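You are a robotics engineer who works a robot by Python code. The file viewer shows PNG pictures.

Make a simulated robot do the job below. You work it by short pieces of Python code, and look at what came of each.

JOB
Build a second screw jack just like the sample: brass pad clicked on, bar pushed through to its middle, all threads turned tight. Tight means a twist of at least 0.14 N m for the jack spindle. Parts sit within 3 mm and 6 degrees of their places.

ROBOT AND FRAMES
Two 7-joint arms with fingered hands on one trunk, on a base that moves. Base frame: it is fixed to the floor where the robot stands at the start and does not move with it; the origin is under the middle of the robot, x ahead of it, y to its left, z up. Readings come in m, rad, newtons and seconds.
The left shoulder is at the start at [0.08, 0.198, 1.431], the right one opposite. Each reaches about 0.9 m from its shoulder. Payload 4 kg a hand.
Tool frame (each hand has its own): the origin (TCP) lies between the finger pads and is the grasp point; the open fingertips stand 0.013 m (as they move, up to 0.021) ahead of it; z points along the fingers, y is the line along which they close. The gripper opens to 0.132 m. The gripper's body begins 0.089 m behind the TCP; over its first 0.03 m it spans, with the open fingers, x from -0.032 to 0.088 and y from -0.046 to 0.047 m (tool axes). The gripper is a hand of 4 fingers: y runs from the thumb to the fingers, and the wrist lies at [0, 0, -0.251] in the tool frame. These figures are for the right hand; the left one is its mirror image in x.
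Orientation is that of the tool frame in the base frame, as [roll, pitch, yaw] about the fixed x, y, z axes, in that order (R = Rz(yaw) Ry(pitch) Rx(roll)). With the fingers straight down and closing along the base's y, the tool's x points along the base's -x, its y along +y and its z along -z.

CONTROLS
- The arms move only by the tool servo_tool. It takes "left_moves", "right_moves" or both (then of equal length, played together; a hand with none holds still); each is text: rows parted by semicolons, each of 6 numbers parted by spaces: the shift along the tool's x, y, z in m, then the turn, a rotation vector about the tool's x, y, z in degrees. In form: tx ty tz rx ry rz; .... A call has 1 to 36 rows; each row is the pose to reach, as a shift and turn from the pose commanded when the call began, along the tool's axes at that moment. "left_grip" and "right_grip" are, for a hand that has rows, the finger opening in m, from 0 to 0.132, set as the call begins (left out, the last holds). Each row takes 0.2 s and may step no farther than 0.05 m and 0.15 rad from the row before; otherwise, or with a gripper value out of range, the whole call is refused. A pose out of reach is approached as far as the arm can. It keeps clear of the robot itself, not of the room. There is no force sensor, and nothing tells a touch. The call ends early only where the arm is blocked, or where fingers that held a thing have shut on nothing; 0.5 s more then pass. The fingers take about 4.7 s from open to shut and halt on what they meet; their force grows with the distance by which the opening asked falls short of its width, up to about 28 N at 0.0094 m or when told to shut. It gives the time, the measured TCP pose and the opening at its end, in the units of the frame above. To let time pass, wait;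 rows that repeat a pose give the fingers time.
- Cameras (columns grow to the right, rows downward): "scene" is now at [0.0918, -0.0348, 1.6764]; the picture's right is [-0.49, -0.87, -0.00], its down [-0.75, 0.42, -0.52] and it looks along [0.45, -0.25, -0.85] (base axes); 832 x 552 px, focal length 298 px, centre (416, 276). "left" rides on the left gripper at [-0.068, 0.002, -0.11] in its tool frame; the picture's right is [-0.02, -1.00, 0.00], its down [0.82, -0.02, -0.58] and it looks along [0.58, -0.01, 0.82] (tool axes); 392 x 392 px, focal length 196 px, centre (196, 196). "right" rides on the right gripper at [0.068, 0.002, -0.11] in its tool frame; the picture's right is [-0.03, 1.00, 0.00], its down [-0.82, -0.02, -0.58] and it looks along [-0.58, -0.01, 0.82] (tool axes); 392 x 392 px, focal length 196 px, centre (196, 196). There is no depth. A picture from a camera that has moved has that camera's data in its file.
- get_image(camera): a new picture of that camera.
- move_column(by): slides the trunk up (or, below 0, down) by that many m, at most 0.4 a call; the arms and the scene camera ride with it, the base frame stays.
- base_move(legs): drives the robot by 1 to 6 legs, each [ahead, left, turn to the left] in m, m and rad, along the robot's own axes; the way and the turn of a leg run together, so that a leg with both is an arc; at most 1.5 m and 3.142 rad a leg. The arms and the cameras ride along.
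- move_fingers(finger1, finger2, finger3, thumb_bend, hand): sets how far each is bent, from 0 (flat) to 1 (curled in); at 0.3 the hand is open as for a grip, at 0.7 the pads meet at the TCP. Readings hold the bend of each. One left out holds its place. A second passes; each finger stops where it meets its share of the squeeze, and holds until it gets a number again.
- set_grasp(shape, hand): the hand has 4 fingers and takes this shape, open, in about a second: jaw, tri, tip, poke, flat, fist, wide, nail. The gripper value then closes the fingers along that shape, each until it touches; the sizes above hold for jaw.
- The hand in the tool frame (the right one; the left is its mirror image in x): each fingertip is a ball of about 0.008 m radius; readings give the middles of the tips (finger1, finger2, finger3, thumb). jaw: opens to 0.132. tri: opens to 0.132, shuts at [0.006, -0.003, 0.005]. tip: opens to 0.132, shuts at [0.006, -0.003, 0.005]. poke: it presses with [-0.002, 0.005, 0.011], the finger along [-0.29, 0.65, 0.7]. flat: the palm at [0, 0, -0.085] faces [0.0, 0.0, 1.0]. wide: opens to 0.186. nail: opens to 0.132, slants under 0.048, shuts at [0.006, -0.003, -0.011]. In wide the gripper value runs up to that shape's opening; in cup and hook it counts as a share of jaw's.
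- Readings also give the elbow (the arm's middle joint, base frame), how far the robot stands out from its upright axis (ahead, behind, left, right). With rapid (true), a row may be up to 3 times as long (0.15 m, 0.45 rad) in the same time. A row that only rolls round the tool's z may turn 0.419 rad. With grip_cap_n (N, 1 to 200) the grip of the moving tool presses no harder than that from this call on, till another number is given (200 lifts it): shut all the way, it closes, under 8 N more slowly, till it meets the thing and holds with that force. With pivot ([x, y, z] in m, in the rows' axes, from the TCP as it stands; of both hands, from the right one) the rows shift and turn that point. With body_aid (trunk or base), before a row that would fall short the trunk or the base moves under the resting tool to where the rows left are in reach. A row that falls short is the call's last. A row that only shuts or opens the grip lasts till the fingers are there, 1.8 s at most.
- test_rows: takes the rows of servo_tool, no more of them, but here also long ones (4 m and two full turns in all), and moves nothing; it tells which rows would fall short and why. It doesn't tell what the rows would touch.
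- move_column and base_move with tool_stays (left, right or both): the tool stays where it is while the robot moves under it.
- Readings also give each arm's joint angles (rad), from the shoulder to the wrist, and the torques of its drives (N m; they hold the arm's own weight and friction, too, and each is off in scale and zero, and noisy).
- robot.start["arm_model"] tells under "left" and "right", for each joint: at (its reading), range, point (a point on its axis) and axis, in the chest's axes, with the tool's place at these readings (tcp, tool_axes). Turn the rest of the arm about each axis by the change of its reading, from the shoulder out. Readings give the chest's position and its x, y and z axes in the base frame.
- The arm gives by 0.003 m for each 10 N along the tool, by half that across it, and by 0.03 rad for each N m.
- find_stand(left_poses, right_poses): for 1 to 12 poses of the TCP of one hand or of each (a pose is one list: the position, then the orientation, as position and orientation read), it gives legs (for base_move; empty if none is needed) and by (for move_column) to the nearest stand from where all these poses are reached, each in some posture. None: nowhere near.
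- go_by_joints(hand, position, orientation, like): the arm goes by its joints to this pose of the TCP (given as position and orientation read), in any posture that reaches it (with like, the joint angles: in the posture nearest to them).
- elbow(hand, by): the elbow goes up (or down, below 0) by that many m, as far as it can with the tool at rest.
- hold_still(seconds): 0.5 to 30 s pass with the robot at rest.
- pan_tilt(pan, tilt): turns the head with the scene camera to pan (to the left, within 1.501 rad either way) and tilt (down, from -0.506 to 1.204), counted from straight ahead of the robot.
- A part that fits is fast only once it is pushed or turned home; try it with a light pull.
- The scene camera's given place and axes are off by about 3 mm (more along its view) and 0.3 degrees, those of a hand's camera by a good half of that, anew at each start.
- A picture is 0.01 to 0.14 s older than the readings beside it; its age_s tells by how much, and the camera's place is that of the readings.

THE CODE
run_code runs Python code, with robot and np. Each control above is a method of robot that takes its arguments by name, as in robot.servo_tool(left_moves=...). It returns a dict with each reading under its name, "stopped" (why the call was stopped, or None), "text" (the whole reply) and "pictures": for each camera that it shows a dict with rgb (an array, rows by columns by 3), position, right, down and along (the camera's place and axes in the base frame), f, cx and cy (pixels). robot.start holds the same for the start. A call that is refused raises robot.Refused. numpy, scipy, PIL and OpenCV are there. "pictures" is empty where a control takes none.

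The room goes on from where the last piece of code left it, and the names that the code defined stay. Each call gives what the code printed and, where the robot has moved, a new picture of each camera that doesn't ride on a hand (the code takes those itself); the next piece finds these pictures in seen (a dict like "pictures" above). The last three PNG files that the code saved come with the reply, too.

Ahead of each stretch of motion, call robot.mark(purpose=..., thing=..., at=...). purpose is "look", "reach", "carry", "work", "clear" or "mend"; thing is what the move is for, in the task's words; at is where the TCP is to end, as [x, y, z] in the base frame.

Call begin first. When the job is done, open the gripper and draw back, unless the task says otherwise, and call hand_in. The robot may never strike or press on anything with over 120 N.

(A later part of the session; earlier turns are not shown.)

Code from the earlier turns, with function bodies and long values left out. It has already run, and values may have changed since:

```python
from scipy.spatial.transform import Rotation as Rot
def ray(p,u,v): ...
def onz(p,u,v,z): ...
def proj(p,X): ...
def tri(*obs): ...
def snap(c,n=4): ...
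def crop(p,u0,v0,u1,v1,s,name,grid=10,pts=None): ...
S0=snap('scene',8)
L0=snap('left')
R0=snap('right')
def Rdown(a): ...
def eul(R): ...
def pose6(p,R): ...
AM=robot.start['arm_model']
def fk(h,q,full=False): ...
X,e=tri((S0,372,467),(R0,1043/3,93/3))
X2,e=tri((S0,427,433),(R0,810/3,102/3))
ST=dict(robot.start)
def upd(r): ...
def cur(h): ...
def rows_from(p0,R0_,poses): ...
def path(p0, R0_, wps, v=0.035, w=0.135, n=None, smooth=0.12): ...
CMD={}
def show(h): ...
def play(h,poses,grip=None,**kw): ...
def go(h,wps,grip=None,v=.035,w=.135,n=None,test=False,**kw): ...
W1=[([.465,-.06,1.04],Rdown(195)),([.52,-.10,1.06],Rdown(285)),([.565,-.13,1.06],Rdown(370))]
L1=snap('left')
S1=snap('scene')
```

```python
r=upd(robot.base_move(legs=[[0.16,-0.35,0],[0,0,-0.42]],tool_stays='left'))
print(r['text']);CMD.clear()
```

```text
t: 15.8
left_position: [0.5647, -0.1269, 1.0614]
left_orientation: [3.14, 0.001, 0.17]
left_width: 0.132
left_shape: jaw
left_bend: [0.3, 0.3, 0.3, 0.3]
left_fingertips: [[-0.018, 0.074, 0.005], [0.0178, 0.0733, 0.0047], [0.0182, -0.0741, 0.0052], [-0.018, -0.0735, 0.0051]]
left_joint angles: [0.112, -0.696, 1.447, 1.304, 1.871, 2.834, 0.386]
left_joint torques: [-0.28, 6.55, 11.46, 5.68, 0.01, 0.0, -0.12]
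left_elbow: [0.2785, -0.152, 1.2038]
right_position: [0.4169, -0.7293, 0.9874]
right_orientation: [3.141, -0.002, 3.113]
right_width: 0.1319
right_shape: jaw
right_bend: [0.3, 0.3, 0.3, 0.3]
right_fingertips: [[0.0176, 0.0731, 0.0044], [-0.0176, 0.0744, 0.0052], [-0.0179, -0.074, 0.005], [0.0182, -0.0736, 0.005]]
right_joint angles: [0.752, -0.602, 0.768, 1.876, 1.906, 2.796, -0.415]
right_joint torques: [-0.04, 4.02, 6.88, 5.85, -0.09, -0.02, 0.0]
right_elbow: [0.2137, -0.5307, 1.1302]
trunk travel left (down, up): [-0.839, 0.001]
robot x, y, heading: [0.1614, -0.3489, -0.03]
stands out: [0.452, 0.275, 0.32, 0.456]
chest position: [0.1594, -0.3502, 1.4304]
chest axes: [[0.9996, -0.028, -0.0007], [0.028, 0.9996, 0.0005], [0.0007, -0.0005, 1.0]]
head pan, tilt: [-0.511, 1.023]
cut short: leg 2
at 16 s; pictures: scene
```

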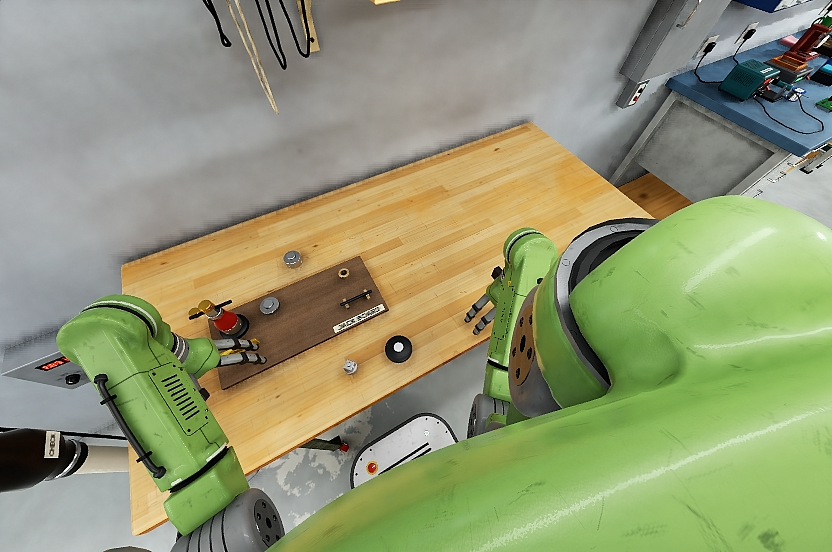

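```python
from scipy.optimize import least_squares
def ik(h,p,R,q0,margin=0.03,wq=1e-3,chest=None):
    cp,CA=chest if chest is not None else (np.array(ST['chest position']),np.array(ST['chest axes']).T)
    pc=CA.T@(np.array(p)-cp);Rc=CA.T@R
    rg=np.array(AM[h]['range']);lo=rg[:,0]+margin;hi=rg[:,1]-margin
    q0=np.clip(q0,lo+1e-4,hi-1e-4)
    def f(q):
        T,RR=fk(h,q);return np.r_[(T-pc)*5,Rot.from_matrix(RR@Rc.T).as_rotvec(),wq*(q-q0)]
    s=least_squares(f,q0,bounds=(lo,hi),max_nfev=60)
    return s.x,np.linalg.norm(s.fun[:3])/5,np.linalg.norm(s.fun[3:6])
ch=(np.array([0,0,1.43]),np.eye(3))
for z in [.95,1.0,1.05,1.08,1.11,1.14]:
    s=''
    for d in np.arange(.2,.66,.04):
        q,e1,e2=ik('left',[.078+d,.199,z],Rdown(0),[0,0,.8,1.3,2.,2.6,.5],margin=.05,chest=ch)
        s+=' %.2f:%s'%(d,'ok' if e1<5e-4 and e2<2e-3 else '--')
    print(z,s)
S2=snap('scene',6)
crop(S2,180,240,320,345,9,'a.png')
crop(S2,320,255,425,385,9,'b.png')
```

```text
0.95  0.20:ok 0.24:ok 0.28:ok 0.32:ok 0.36:ok 0.40:ok 0.44:ok 0.48:ok 0.52:ok 0.56:ok 0.60:ok 0.64:--
1.0  0.20:ok 0.24:ok 0.28:ok 0.32:ok 0.36:ok 0.40:ok 0.44:ok 0.48:ok 0.52:ok 0.56:ok 0.60:ok 0.64:--
1.05  0.20:ok 0.24:ok 0.28:ok 0.32:ok 0.36:ok 0.40:ok 0.44:ok 0.48:ok 0.52:ok 0.56:ok 0.60:ok 0.64:--
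1.08  0.20:-- 0.24:-- 0.28:-- 0.32:ok 0.36:ok 0.40:ok 0.44:ok 0.48:ok 0.52:ok 0.56:ok 0.60:ok 0.64:ok
1.11  0.20:-- 0.24:-- 0.28:-- 0.32:-- 0.36:-- 0.40:ok 0.44:ok 0.48:ok 0.52:ok 0.56:ok 0.60:ok 0.64:ok
1.14  0.20:-- 0.24:-- 0.28:-- 0.32:-- 0.36:-- 0.40:-- 0.44:ok 0.48:ok 0.52:ok 0.56:ok 0.60:ok 0.64:ok
at 16 s; pictures: a.png, b.png
```

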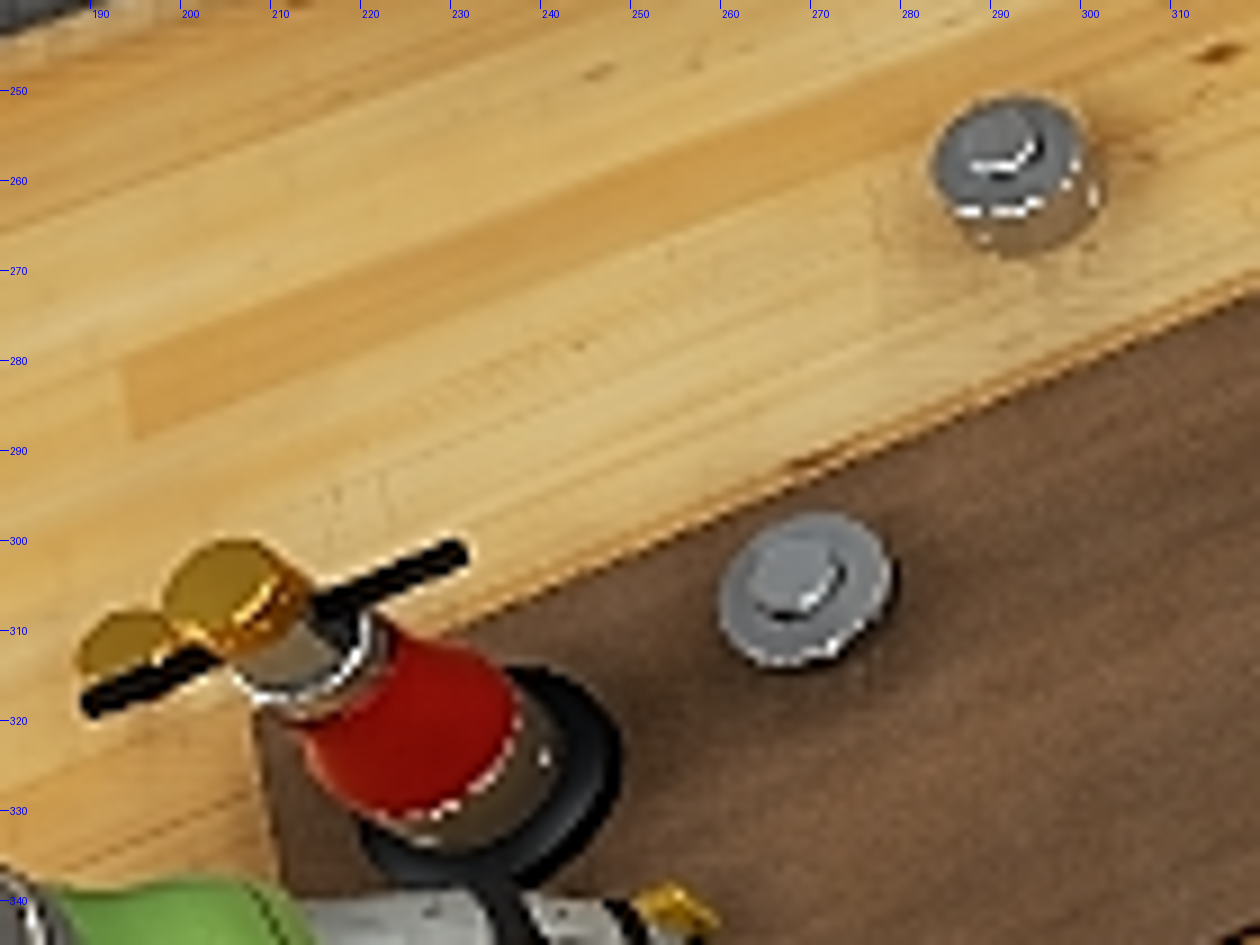

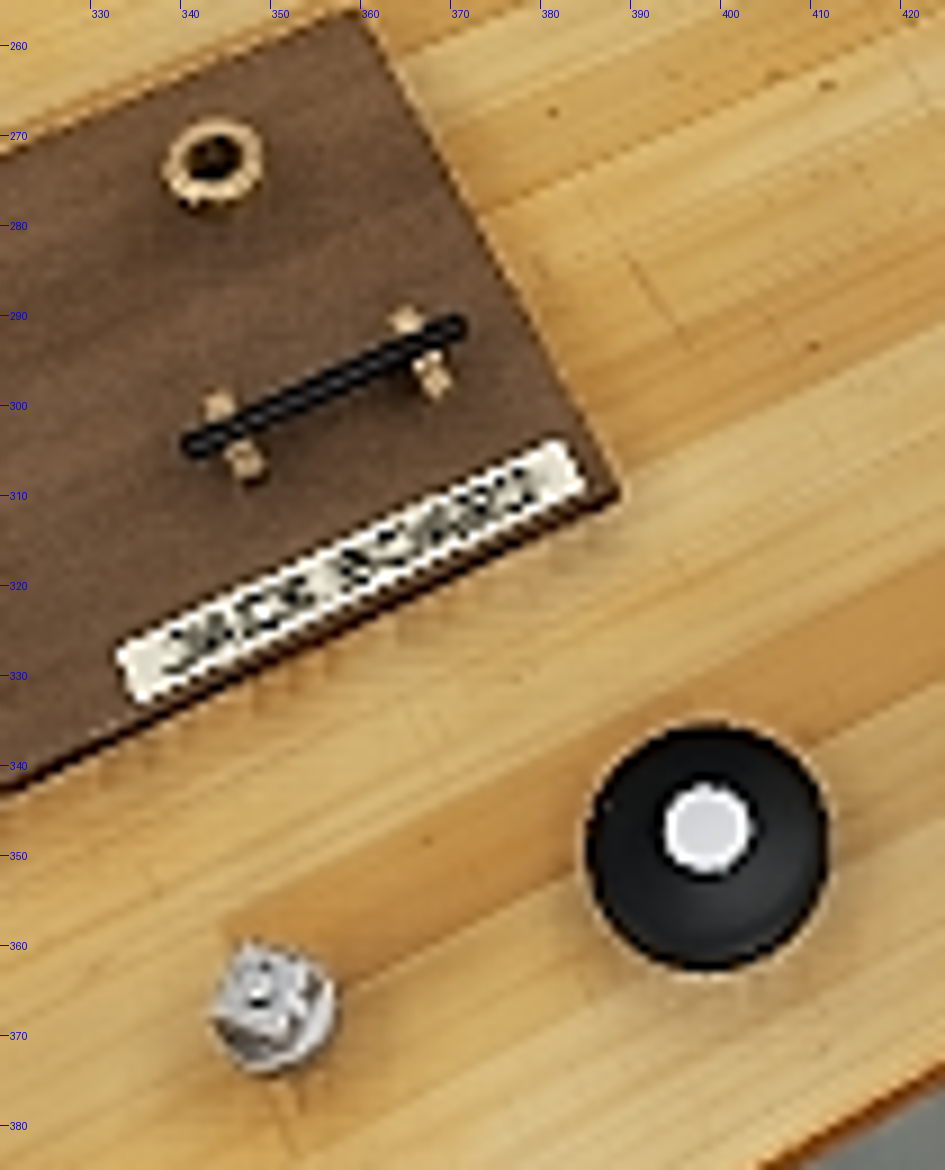

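```python
for n,a,b in [('sampletop',(334.8,199.8),(204.8,304.8)),('sbar1',(322,211),(190,318.2)),('sbar2',(351,201.2),(231,301.3)),('tall',(382.4,182.4),(291.9,257.1)),('short',(370,215.5),(269.5,305.3)),('foot stud',(480.2,246.6),(398.5,347)),('foot',(479.3,249.7),(398.6,349)),('ring',(427.6,194.2),(343.7,272.8)),('bar1',(428.2,216),(340.3,304.8)),('bar2',(453,207),(371.8,290.8)),('ball',(444,254),(348.8,364.3)),('knot',(398.5,176.5),(315,245.8)),('pad',(308.3,219.5),(194.3,312))]:
    print(n,tri((S0,*a),(S2,*b)))
print('leg',onz(S2,343,446,.04))
for d in [.33,.35,.37,.39,.41]:
    s=''
    for z in np.arange(1.07,1.141,.01):
        q,e1,e2=ik('left',[.078+d,.199,z],Rdown(0),[0,0,.8,1.3,2.,2.6,.5],margin=.035,chest=ch)
        s+=' %.2f:%s'%(z,'ok' if e1<3e-4 and e2<2e-3 else '--')
        if e1<3e-4 and e2<2e-3: qq=q
    print(d,s,qq)
crop(S2,280,400,470,500,6,'a.png')
R2=snap('right');crop(R2,0,0,392,392,3,'b.png',20)
```

```text
sampletop (array([ 0.7306, -0.1349,  1.0846]), [np.float64(0.0012141083939133876), np.float64(0.0012141083939130558)])
sbar1 (array([ 0.7298, -0.0916,  1.0638]), [np.float64(0.0013325497533914468), np.float64(0.0013325497533911886)])
sbar2 (array([ 0.7297, -0.1777,  1.0593]), [np.float64(0.0011274381019675081), np.float64(0.001127438101967604)])
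tall (array([ 0.8622, -0.3311,  0.9607]), [np.float64(0.0014868626500158953), np.float64(0.0014868626500159998)])
short (array([ 0.7425, -0.2291,  0.9607]), [np.float64(0.0009904291517809835), np.float64(0.0009904291517808669)])
foot stud (array([ 0.4703, -0.4684,  0.9548]), [np.float64(0.0005581388150042207), np.float64(0.0005581388150042346)])
foot (array([ 0.47  , -0.4679,  0.9401]), [np.float64(0.0008067366334381059), np.float64(0.0008067366334383666)])
ring (array([ 0.7352, -0.4392,  0.9605]), [np.float64(0.0011430270694730781), np.float64(0.0011430270694727052)])
bar1 (array([ 0.6477, -0.3907,  0.9616]), [np.float64(0.0003203030821584648), np.float64(0.0003203030821584405)])
bar2 (array([ 0.6424, -0.4814,  0.9614]), [np.float64(0.0006903700843036046), np.float64(0.0006903700843035583)])
ball (array([ 0.4855, -0.3467,  0.9813]), [np.float64(0.0004814038522301013), np.float64(0.000481403852230092)])
knot (array([ 0.8847, -0.4046,  0.9395]), [np.float64(0.0017684968916910706), np.float64(0.0017684968916911298)])
pad (array([ 0.8304, -0.0508,  0.9533]), [np.float64(0.0008793981967961875), np.float64(0.0008793981967959629)])
leg [ 0.466  -0.1095  0.04  ]
0.33  1.07:ok 1.08:ok 1.09:-- 1.10:-- 1.11:-- 1.12:-- 1.13:-- 1.14:-- [ 0.0007 -0.7075  1.5795  1.1786  1.8764  2.8273  0.3055]
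0.35  1.07:ok 1.08:ok 1.09:ok 1.10:-- 1.11:-- 1.12:-- 1.13:-- 1.14:-- [ 0.0006 -0.6211  1.6142  1.0576  1.8764  2.8273  0.3056]
0.37  1.07:ok 1.08:ok 1.09:ok 1.10:-- 1.11:-- 1.12:-- 1.13:-- 1.14:-- [ 0.0006 -0.5055  1.5623  0.9939  1.8764  2.8273  0.3056]
0.39  1.07:ok 1.08:ok 1.09:ok 1.10:ok 1.11:-- 1.12:-- 1.13:-- 1.14:-- [ 0.0005 -0.4026  1.5649  0.8884  1.8764  2.8273  0.3056]
0.41  1.07:ok 1.08:ok 1.09:ok 1.10:ok 1.11:ok 1.12:ok 1.13:-- 1.14:-- [ 0.0005 -0.2957  1.6112  0.7351  1.8764  2.8273  0.3057]
at 16 s; pictures: a.png, b.png
```

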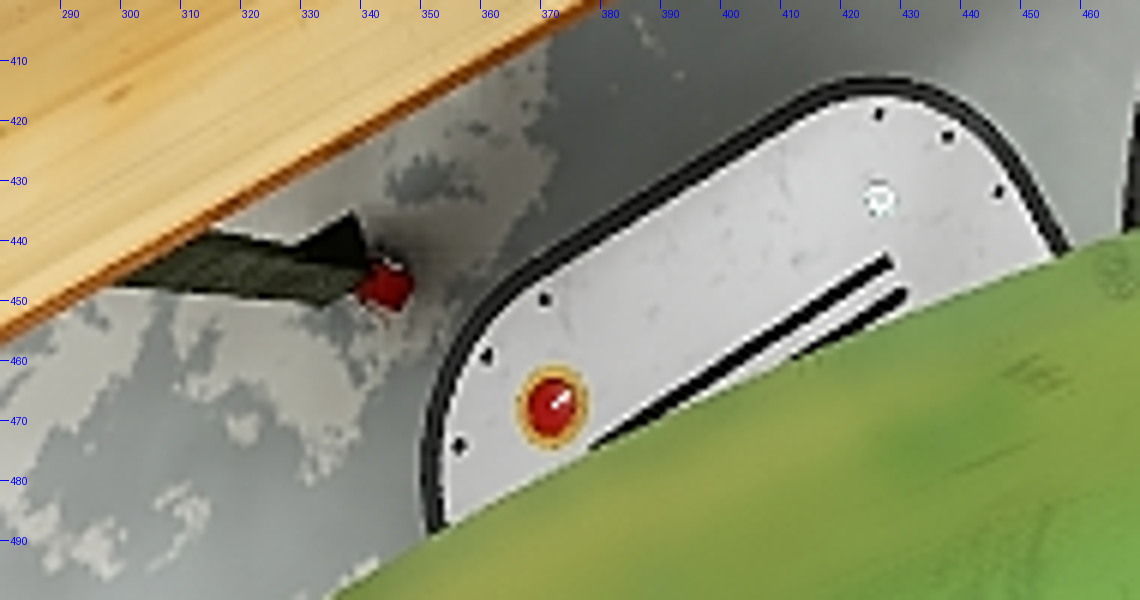

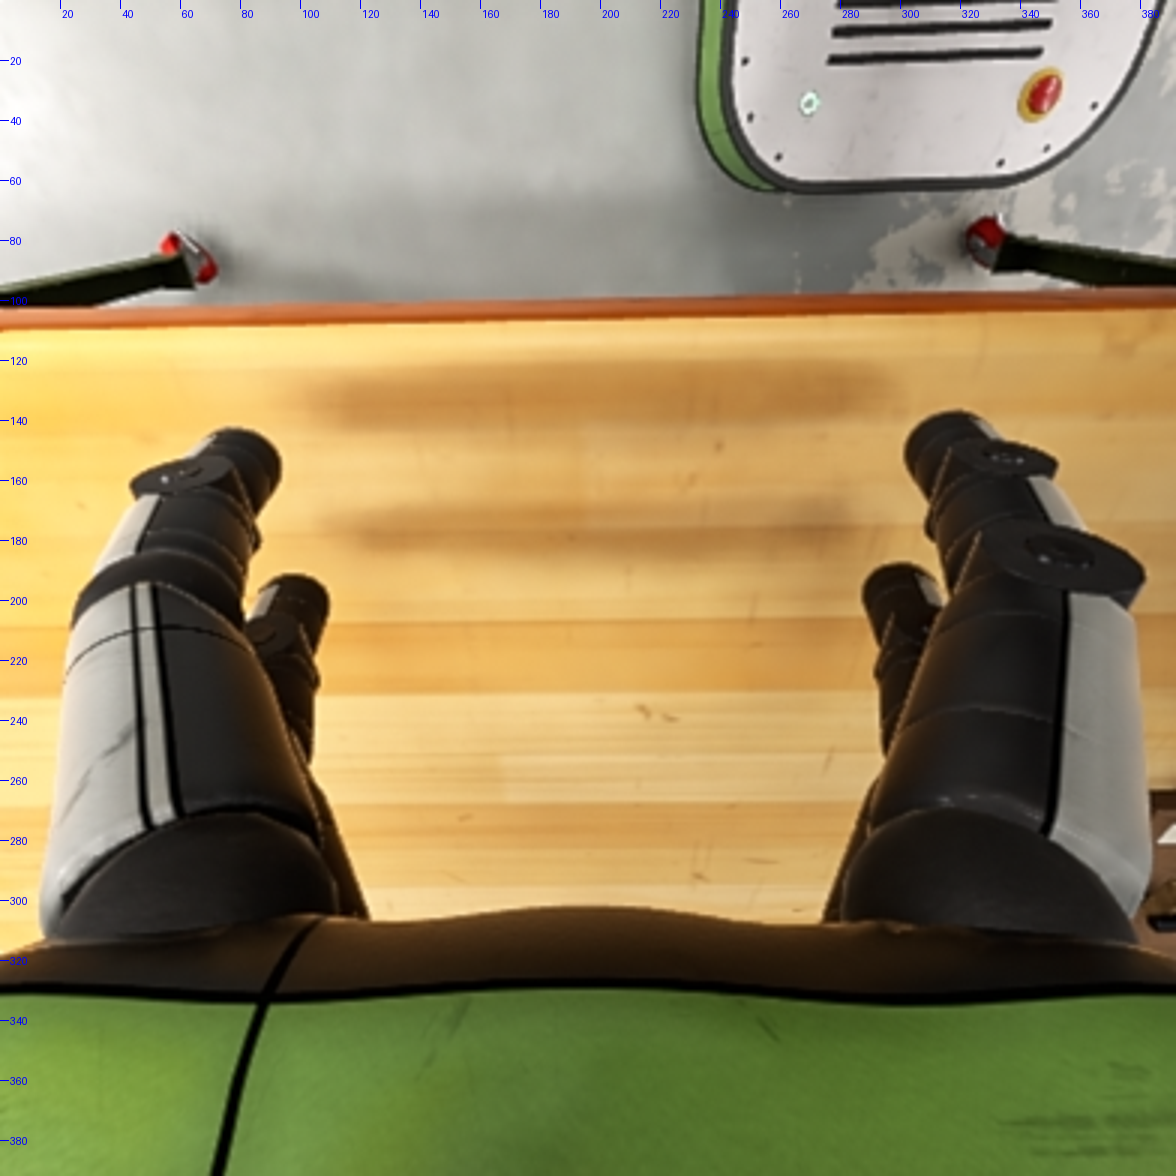

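```python
robot.mark(purpose='reach',thing='short spacer of the jack',at=[.742,-.229,.962])
W=[([.635,-.24,1.05],Rdown(55)),([.742,-.25,1.005],Rdown(90))]
go('left',W,test=True)
go('left',W,grip=.066)
L2=snap('left');crop(L2,0,0,392,392,3,'a.png',20)
crop(L2,120,120,280,310,6,'b.png',10)
```

```text
12 every row is in reach
left fingertips at the last pose, as now bent (base frame): [[0.817, -0.27, 0.999], [0.817, -0.234, 0.999], [0.669, -0.233, 0.999], [0.669, -0.269, 0.999]]
left t 18.8 p [ 0.7432 -0.2522  1.0054] az 90.0 z [-0.0016  0.003  -1.    ] w 0.0654 
  q [-0.166, 0.283, 0.674, 0.925, 2.22, 2.412, 2.414] tau [-0.09, 14.83, 12.91, 6.6, 0.16, -0.07, -0.05] 
  bend [0.5, 0.5, 0.5, 0.5] tips [[-0.018, 0.0403, 0.005], [0.0177, 0.0409, 0.0053], [0.0179, -0.0419, 0.0051], [-0.0182, -0.0406, 0.0052]] elbow [0.4459, -0.1914, 1.1982] stopped None
  err mm [ 1.2 -2.2  0.4] deg [ 0.1719  0.0912 -0.0455]
at 19 s; pictures: scene, a.png, b.png
```

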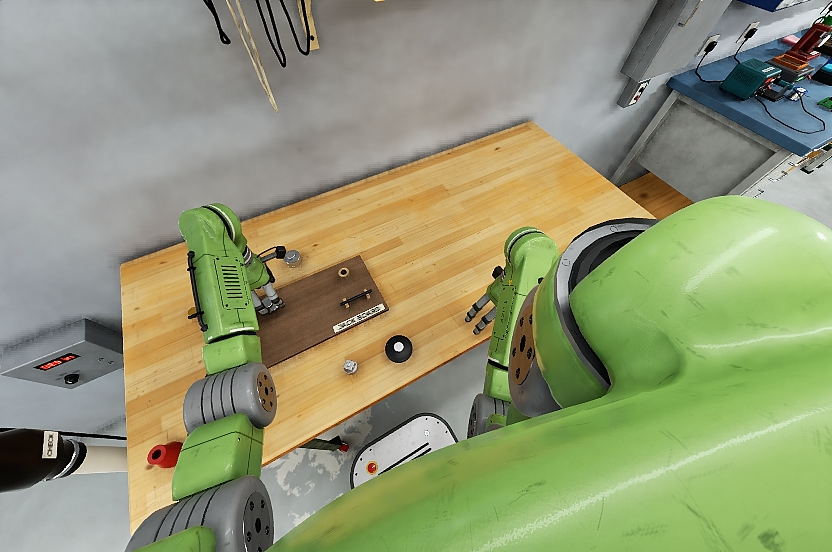

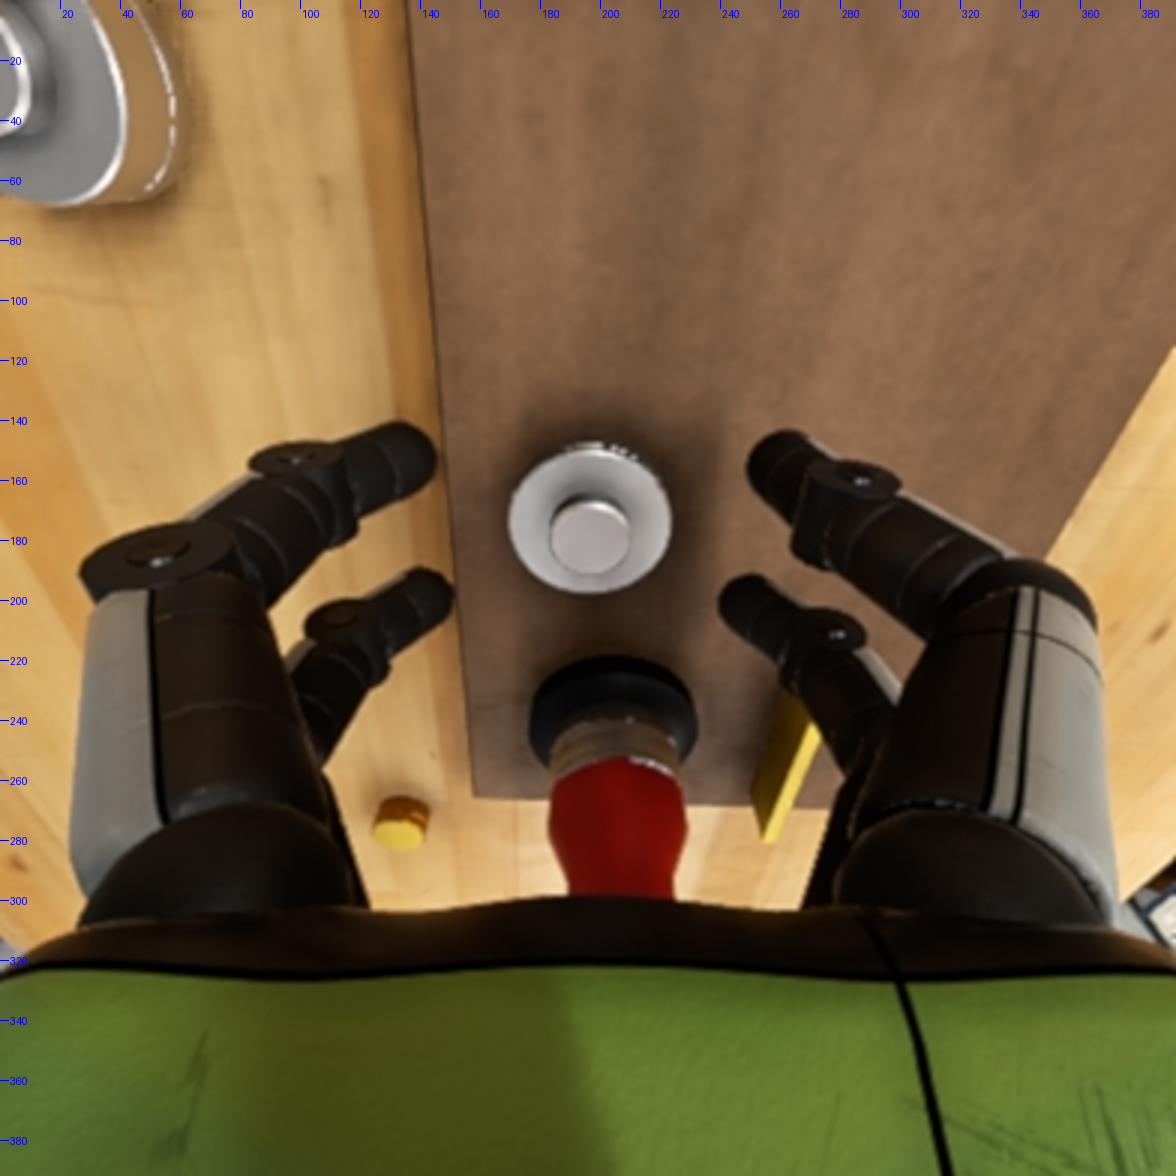

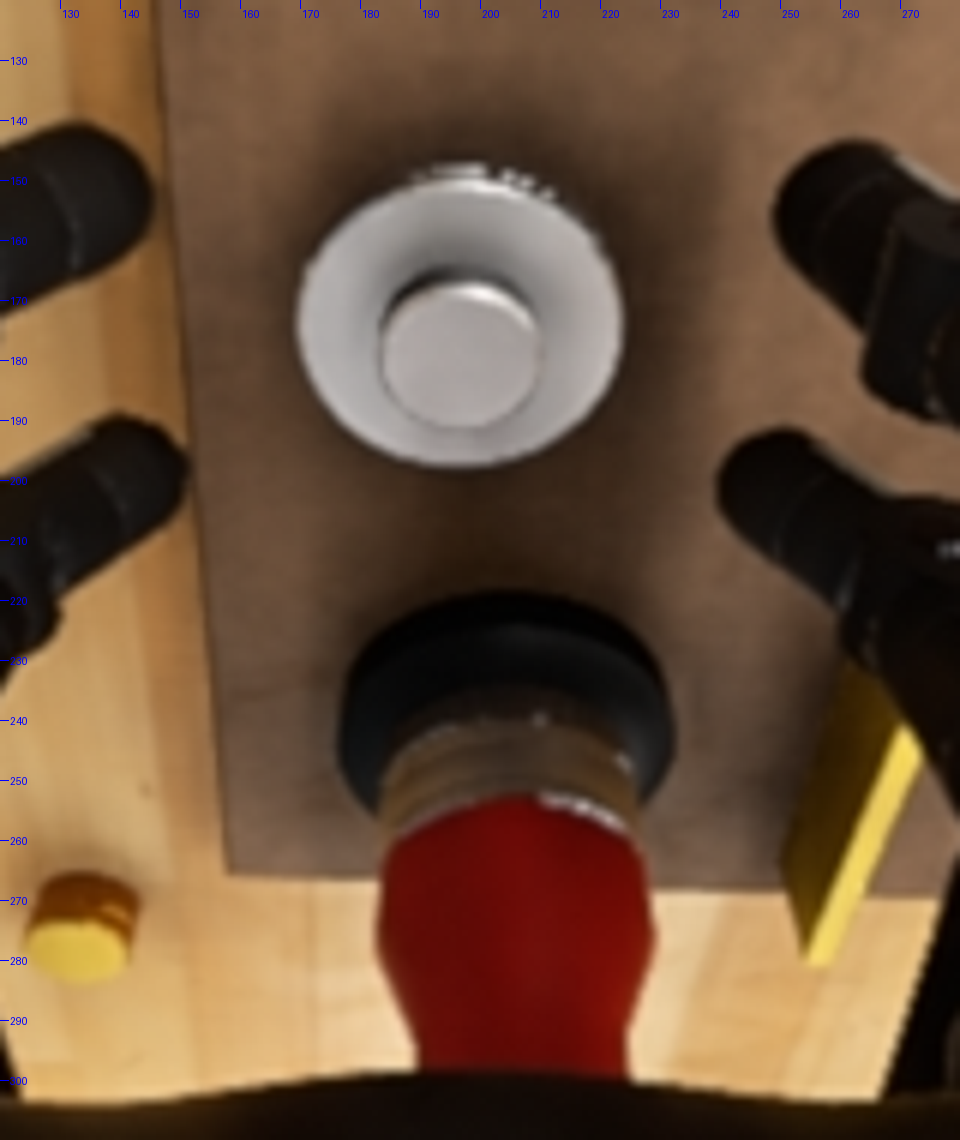

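```python
L2=snap('left',12)
def gam(p,g=.55):
    q=dict(p);q['rgb']=(255*(p['rgb']/255.)**g).astype(np.uint8);return q
print('corner',tri((L2,157.8,265.8),(L1,196.5,260.2)),tri((L2,157.8,265.8),(L1,196.5,260.2),(S0,320,225.5)))
print('padtop',tri((L2,132.8,278.3),(L1,206.2,275.5)))
print('stud',tri((L2,196.6,179.3),(L1,102.5,240.5)),tri((L2,196.6,179.3),(S2,268.2,303.5),(S0,369.7,213.7)))
def circ(c,r,n=60):
    a=np.linspace(0,2*np.pi,n,endpoint=False);return np.c_[c[0]+r*np.cos(a),c[1]+r*np.sin(a),np.full(n,c[2])]
def fitc(p,uv,z):
    X=np.array([onz(p,u,v,z) for u,v in uv])[:,:2]
    A=np.c_[2*X,np.ones(len(X))];s=np.linalg.lstsq(A,(X**2).sum(1),rcond=None)[0]
    r=np.sqrt(s[2]+s[0]**2+s[1]**2);return np.r_[s[:2],z],r,np.std(np.linalg.norm(X-s[:2],axis=1))
for z in(.95,.955): print(fitc(L2,[(169.3,173),(224,174),(196,197.8),(197,148.8)],z))
for z in(.955,.96): print(fitc(L2,[(183.2,179),(210.4,179),(196.5,191.5),(197,166.8)],z))
for z in(.94,.945,.95): print(fitc(L2,[(176.3,243),(232.6,242),(205,224)],z),fitc(L1,[(147.3,235),(190.3,236),(168,221)],z))
crop(gam(L2),160,135,245,275,9,'a.png',10)
crop(L2,0,0,90,90,10,'b.png',10)
```

```text
corner (array([ 0.7906, -0.0784,  0.946 ]), [np.float64(0.0005437353393854625), np.float64(0.0005437353393854488)]) (array([ 0.7919, -0.077 ,  0.9457]), [np.float64(0.0007882252019527545), np.float64(0.0017460668189733023), np.float64(0.002101249009431364)])
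padtop (array([ 0.8292, -0.0515,  0.9489]), [np.float64(0.00040778317777977706), np.float64(0.00040778317777983897)])
stud (array([ 0.741 , -0.2321,  0.9683]), [np.float64(0.0005443714496449582), np.float64(0.000544371449644963)]) (array([ 0.7422, -0.2304,  0.9686]), [np.float64(0.0026243330631750897), np.float64(0.0026017673516099933), np.float64(0.0009423618832647551)])
(array([ 0.7403, -0.2263,  0.95  ]), np.float64(0.026282628854155426), np.float64(0.00024013125944870206))
(array([ 0.7404, -0.2291,  0.955 ]), np.float64(0.025480840298497443), np.float64(0.00023280571767173743))
(array([ 0.7402, -0.2244,  0.955 ]), np.float64(0.01309843232586662), np.float64(0.0003232020627678607))
(array([ 0.7403, -0.2274,  0.96  ]), np.float64(0.0126862727183616), np.float64(0.0003130320796725728))
(array([ 0.7271, -0.1164,  0.94  ]), np.float64(0.03710284043785774), np.float64(6.745732707498083e-16)) (array([ 0.7455, -0.135 ,  0.94  ]), np.float64(0.03595969244903156), np.float64(7.683186691542065e-16))
(array([ 0.7275, -0.1223,  0.945 ]), np.float64(0.03603605376627362), np.float64(2.4820104384579515e-15)) (array([ 0.74  , -0.1351,  0.945 ]), np.float64(0.0351752314444736), np.float64(1.395609204466357e-15))
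(array([ 0.728 , -0.1281,  0.95  ]), np.float64(0.0349692670946818), np.float64(1.1671101284798616e-15)) (array([ 0.7346, -0.1352,  0.95  ]), np.float64(0.03439077043991033), np.float64(4.9262888913359e-16))
at 19 s; pictures: a.png, b.png
```

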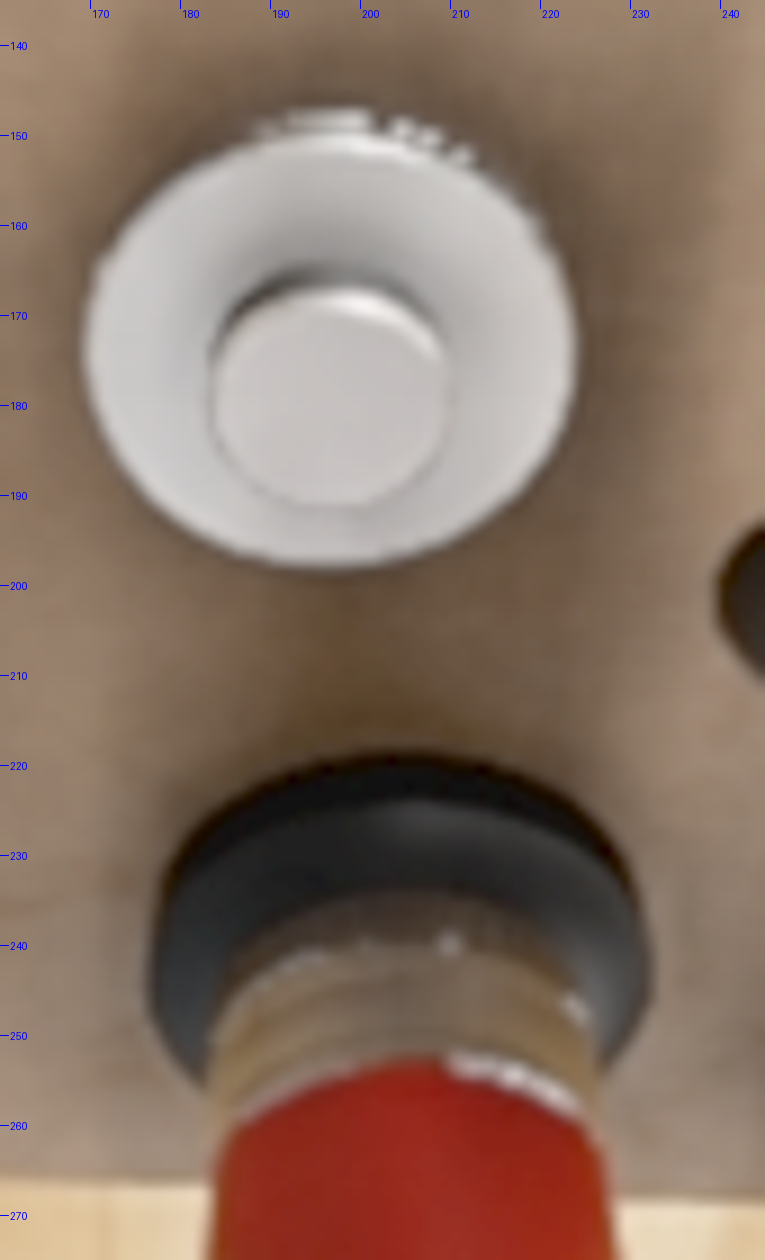

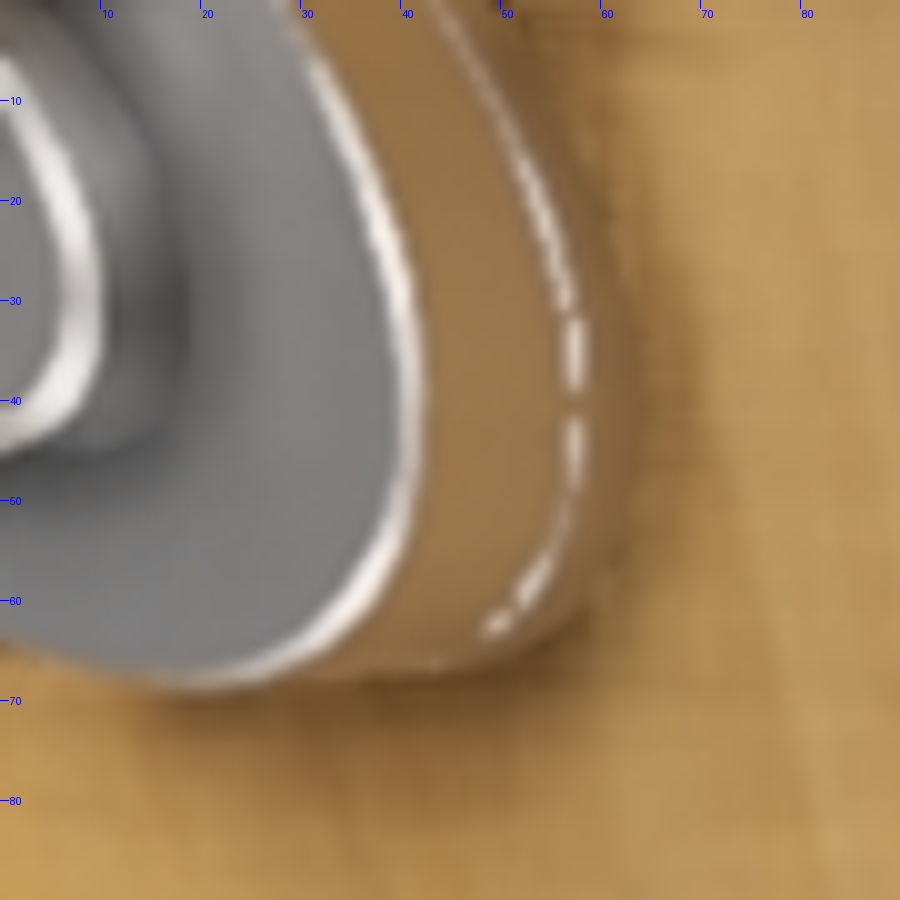

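```python
def oncyl(p,u,v,c,r):
    o,d=ray(p,u,v);a=d[:2]@d[:2];e=o[:2]-np.array(c[:2]);b=e@d[:2];t=(-b-np.sqrt(b*b-a*(e@e-r*r)))/a
    return (o+t*d)[2]
cs=[.7285,-.135]
print('sample L2 foot',[oncyl(L2,205,v,cs,.034) for v in(218.5,224)],'ring',[oncyl(L2,205,v,cs,.0248) for v in(233.7,239.8,252.3)])
print('sample L1 foot',[oncyl(L1,168,v,cs,.034) for v in(218,221)],'ring',[oncyl(L1,166,v,cs,.0248) for v in(229,233.3,243)],'collar',[oncyl(L1,162,v,cs,.016) for v in(278.5,287.5)])
for z in(.955,.96,.965): 
    c,r,e=fitc(L2,[(32,5),(39,20),(42.8,40),(40.5,55),(33,65),(20,68.8),(8,67),(0,64)],z)
    print(c,r,e,[oncyl(L2,u,v,c,r) for u,v in[(42.9,40),(57.5,42),(63.5,42)]],onz(S2,291.9,257.1,z))
for z in(.955,.96,.965): 
    c,r,e=fitc(L2,[(169.3,173),(224,174),(196,197.8),(197,149.3)],z);print(c,r,onz(S2,269.5,305.3,z))
    print(fitc(L1,[(105,224.3),(115,228),(121.5,238),(117,245),(109,246.7)],z))
c,r,e=fitc(L2,[(169.3,173),(224,174),(196,197.8),(197,149.3)],.96)
crop(gam(L1),95,212,130,252,20,'a.png',10,pts=np.r_[circ([c[0],c[1],.96],r),circ([c[0],c[1],.946],r)])
```

```text
sample L2 foot [np.float64(0.9473030641555633), np.float64(0.9562825555153275)] ring [np.float64(0.9619713137200093), np.float64(0.9707951863424605), np.float64(0.9871480344593008)]
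sample L1 foot [np.float64(0.9494984551405279), np.float64(0.9560475099175622)] ring [np.float64(0.9631078226321896), np.float64(0.9717404701848953), np.float64(0.9896057865965266)] collar [np.float64(1.036169403959109), np.float64(1.0471590704079567)]
[ 0.8637 -0.3336  0.955 ] 0.024805339586941602 5.3152406385933594e-05 [np.float64(0.9549767613223848), np.float64(0.9388076494409614), np.float64(0.9311318788726037)] [ 0.869  -0.3302  0.955 ]
[ 0.8599 -0.3331  0.96  ] 0.02402480656029893 5.147989517176965e-05 [np.float64(0.9599774925583193), np.float64(0.9443171633037512), np.float64(0.936882921072976)] [ 0.8647 -0.3306  0.96  ]
[ 0.8562 -0.3327  0.965 ] 0.023244273533639732 4.980738395763039e-05 [np.float64(0.9649782237942306), np.float64(0.9498266771665156), np.float64(0.9426339632733219)] [ 0.8604 -0.331   0.965 ]
[ 0.7404 -0.2289  0.955 ] 0.025377248723928165 [ 0.7475 -0.2274  0.955 ]
(array([ 0.746 , -0.2335,  0.955 ]), np.float64(0.025478303539264772), np.float64(0.00021278876568093345))
[ 0.7405 -0.2317  0.96  ] 0.024578719815070368 [ 0.7441 -0.2285  0.96  ]
(array([ 0.7401, -0.2313,  0.96  ]), np.float64(0.024883571897342787), np.float64(0.00020782170765855202))
[ 0.7406 -0.2345  0.965 ] 0.023780190906186913 [ 0.7406 -0.2296  0.965 ]
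(array([ 0.7343, -0.2291,  0.965 ]), np.float64(0.02428884025546364), np.float64(0.0002028546496360268))
at 19 s; pictures: a.png
```

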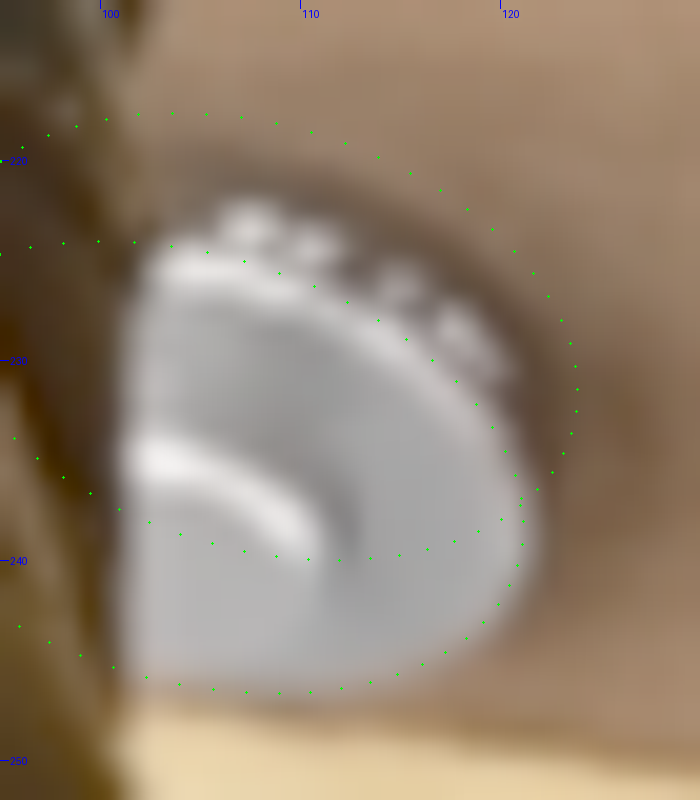

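```python
def Rside(psi,phi):  # right hand: fingers toward azimuth psi, phi deg below level, camera up
    a,b=np.radians([psi,phi]);z=np.array([np.cos(a)*np.cos(b),np.sin(a)*np.cos(b),-np.sin(b)]);x=np.array([np.cos(a)*np.sin(b),np.sin(a)*np.sin(b),np.cos(b)])
    return np.stack([x,np.cross(z,x),z],1)
F=np.array([.470,-.468])
for bx,by,hd in[(.108,-.165,-.95),(.115,-.19,-.85)]:
    ch=(np.array([bx,by,1.43]),Rot.from_euler('z',hd).as_matrix());print(bx,by,hd)
    for n,p,a in[('tall',[.862,-.333,.952],45),('body',[.51,.052,.985],45),('spindle',[.4855,-.347,.96],45),('pad',[.829,-.0515,.948],-60),('top',[*F,1.10],45),('bar',[.645,-.436,.965],90)]:
        q,e1,e2=ik('left',p,Rdown(a),[.3,0,.8,1.3,2.,2.6,1.],chest=ch);print(' ',n,q,'%.4f %.4f'%(e1,e2))
    for psi in(-10,10,30):
      for back in(0.005,.09):
        R=Rside(psi,5);q,e1,e2=ik('right',np.r_[F,1.0]-R[:,2]*back,R,[0,-.3,.6,1.5,1.5,.5,-1],chest=ch);print(' ',psi,back,q,'%.4f %.4f'%(e1,e2))
```

```text
0.108 -0.165 -0.95
  tall [0.5678 0.8806 0.0591 0.5841 2.5559 1.8461 2.1543] 0.0000 0.0000
  body [ 1.6529 -0.7096  0.9259  1.7701  2.053   2.6276  0.5656] 0.0000 0.0000
  spindle [ 0.0089 -0.3521  0.4784  1.8954  1.9649  2.7302  2.1211] 0.0000 0.0000
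  pad [ 1.0694  0.3559  0.5181  0.8366  2.4131  2.1167 -0.3229] 0.0000 0.0000
  top [-0.2095 -0.4165  1.5709  0.8973  1.8721  2.8323  2.2465] 0.0000 0.0000
  bar [0.1754 0.2566 0.3056 1.3593 2.1658 2.487  2.9412] 0.0000 0.0000
  -10 0.005 [-0.6063 -0.4781  0.3941  1.4791  2.0961 -0.2191 -0.436 ] 0.0000 0.0000
  -10 0.09 [-0.5146 -0.7215  0.3807  1.6824  2.1348 -0.34   -0.4325] 0.0000 0.0000
  10 0.005 [-0.3048 -0.4251  0.5577  1.2457  1.885  -0.9542  0.0725] 0.0000 0.0000
  10 0.09 [-0.0346 -0.6051  0.5998  1.3801  1.9305 -1.2751  0.1807] 0.0000 0.0000
  30 0.005 [-0.1697 -0.1558  0.5242  0.9918  1.9906 -1.5379  0.2578] 0.0000 0.0000
  30 0.09 [ 0.0684 -0.2395  0.6053  1.0111  2.0765 -1.8485  0.3959] 0.0000 0.0000
0.115 -0.19 -0.85
  tall [0.4745 0.8565 0.0767 0.604  2.547  1.8648 2.1386] 0.0000 0.0000
  body [ 1.5684 -0.7043  0.9312  1.7588  2.0541  2.6261  0.5513] 0.0000 0.0000
  spindle [-0.0839 -0.365   0.4783  1.9084  1.9652  2.7299  2.1142] 0.0000 0.0000
  pad [ 0.9783  0.3544  0.5196  0.8365  2.4129  2.117  -0.332 ] 0.0000 0.0000
  top [-0.3065 -0.4434  1.5867  0.9085  1.8723  2.8323  2.2437] 0.0000 0.0000
  bar [0.0813 0.2551 0.284  1.3915 2.1511 2.5064 2.9204] 0.0000 0.0000
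  -10 0.005 [-0.6284 -0.4218  0.0807  1.75    2.5984 -0.1015 -0.9811] 0.0000 0.0000
  -10 0.09 [-0.595  -0.7123  0.1646  1.8644  2.7412 -0.213  -1.0756] 0.0000 0.0000
  10 0.005 [-0.2595 -0.5538  0.56    1.3581  1.8951 -0.8919  0.0289] 0.0000 0.0000
  10 0.09 [ 0.0573 -0.7091  0.5429  1.5164  1.942  -1.2657  0.1496] 0.0000 0.0000
  30 0.005 [-0.0931 -0.3207  0.5735  1.1191  1.9803 -1.5091  0.2596] 0.0000 0.0000
  30 0.09 [ 0.1782 -0.3878  0.6125  1.1663  2.0811 -1.8634  0.4164] 0.0000 0.0000
at 19 s; pictures: none, as the robot has not moved
```

```python
robot.mark(purpose='reach',thing='tall spacer of the jack',at=[.862,-.333,.953])
go('left',[([.785,-.315,1.01],Rdown(50))])
bx,by,hd=ST['robot x, y, heading'];d=Rot.from_euler('z',.95).apply([.108-bx,-.165-by,0]);print(d)
r=upd(robot.base_move(legs=[[0,0,-.95-hd],[float(d[0]),float(d[1]),0]],tool_stays='left'))
print(r['text']);CMD.clear()
```

```text
left t 20.7 p [ 0.7863 -0.3165  1.0081] az 49.8 z [-0.0016  0.0053 -1.    ] w 0.0654 
  q [-0.265, 0.572, 0.525, 0.648, 2.375, 2.178, 1.969] tau [0.38, 17.89, 13.21, 6.99, -0.03, 0.16, -0.01] 
  bend [0.5, 0.5, 0.5, 0.5] tips [[-0.018, 0.0403, 0.005], [0.0177, 0.0409, 0.0053], [0.0179, -0.0419, 0.0051], [-0.0182, -0.0406, 0.0052]] elbow [0.4906, -0.2294, 1.2467] stopped None
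  err mm [ 1.3 -1.5 -1.9] deg [ 0.3009  0.0907 -0.1523]
[-0.1806  0.0635  0.    ]
t: 33.1
left_position: [0.7838, -0.314, 1.009]
left_orientation: [-3.138, -0.001, 0.875]
left_width: 0.0654
left_shape: jaw
left_bend: [0.5, 0.5, 0.5, 0.5]
left_fingertips: [[-0.018, 0.0403, 0.005], [0.0177, 0.0409, 0.0053], [0.0179, -0.0419, 0.0051], [-0.0182, -0.0406, 0.0052]]
left_joint angles: [0.559, 0.3, 0.667, 0.899, 2.246, 2.379, 1.946]
left_joint torques: [-0.25, 15.12, 12.62, 6.87, 0.1, 0.03, 0.03]
left_elbow: [0.5055, -0.1957, 1.2048]
right_position: [-0.0451, -0.596, 0.987]
right_orientation: [-3.141, -0.002, 2.185]
right_width: 0.1319
right_shape: jaw
right_bend: [0.3, 0.3, 0.3, 0.3]
right_fingertips: [[0.0176, 0.0731, 0.0044], [-0.0176, 0.0744, 0.0052], [-0.0179, -0.074, 0.005], [0.0182, -0.0736, 0.005]]
right_joint angles: [0.754, -0.592, 0.744, 1.887, 1.92, 2.782, -0.405]
right_joint torques: [0.19, 3.37, 6.85, 6.17, -0.04, -0.06, -0.06]
right_elbow: [-0.0058, -0.3103, 1.1335]
trunk travel left (down, up): [-0.843, -0.003]
robot x, y, heading: [0.1059, -0.1643, -0.958]
stands out: [0.59, 0.275, 0.524, 0.455]
chest position: [0.1069, -0.1647, 1.4335]
chest axes: [[0.5762, -0.8173, -0.0016], [0.8173, 0.5762, -0.0005], [0.0013, -0.0011, 1.0]]
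head pan, tilt: [-0.511, 1.023]
at 33 s; pictures: scene
```

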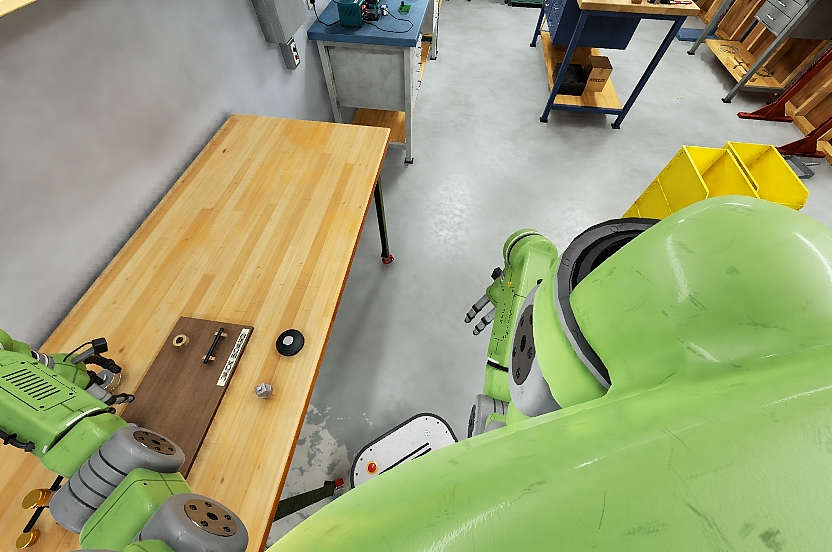

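```python
S3=snap('scene',6)
robot.mark(purpose='look',thing='jack parts on the table',at=ST['left_position'])
upd(robot.pan_tilt(pan=0.6,tilt=1.05))
S4=snap('scene',6);L3=snap('left',6)
crop(L3,0,0,392,392,3,'a.png',20,pts=circ([.862,-.3334,.957],.0245))
print(ST['left_position'],L3['position'])
```

```text
[0.784, -0.3141, 1.0089] [ 0.7415 -0.3664  1.1178]
at 35 s; pictures: scene, a.png
```

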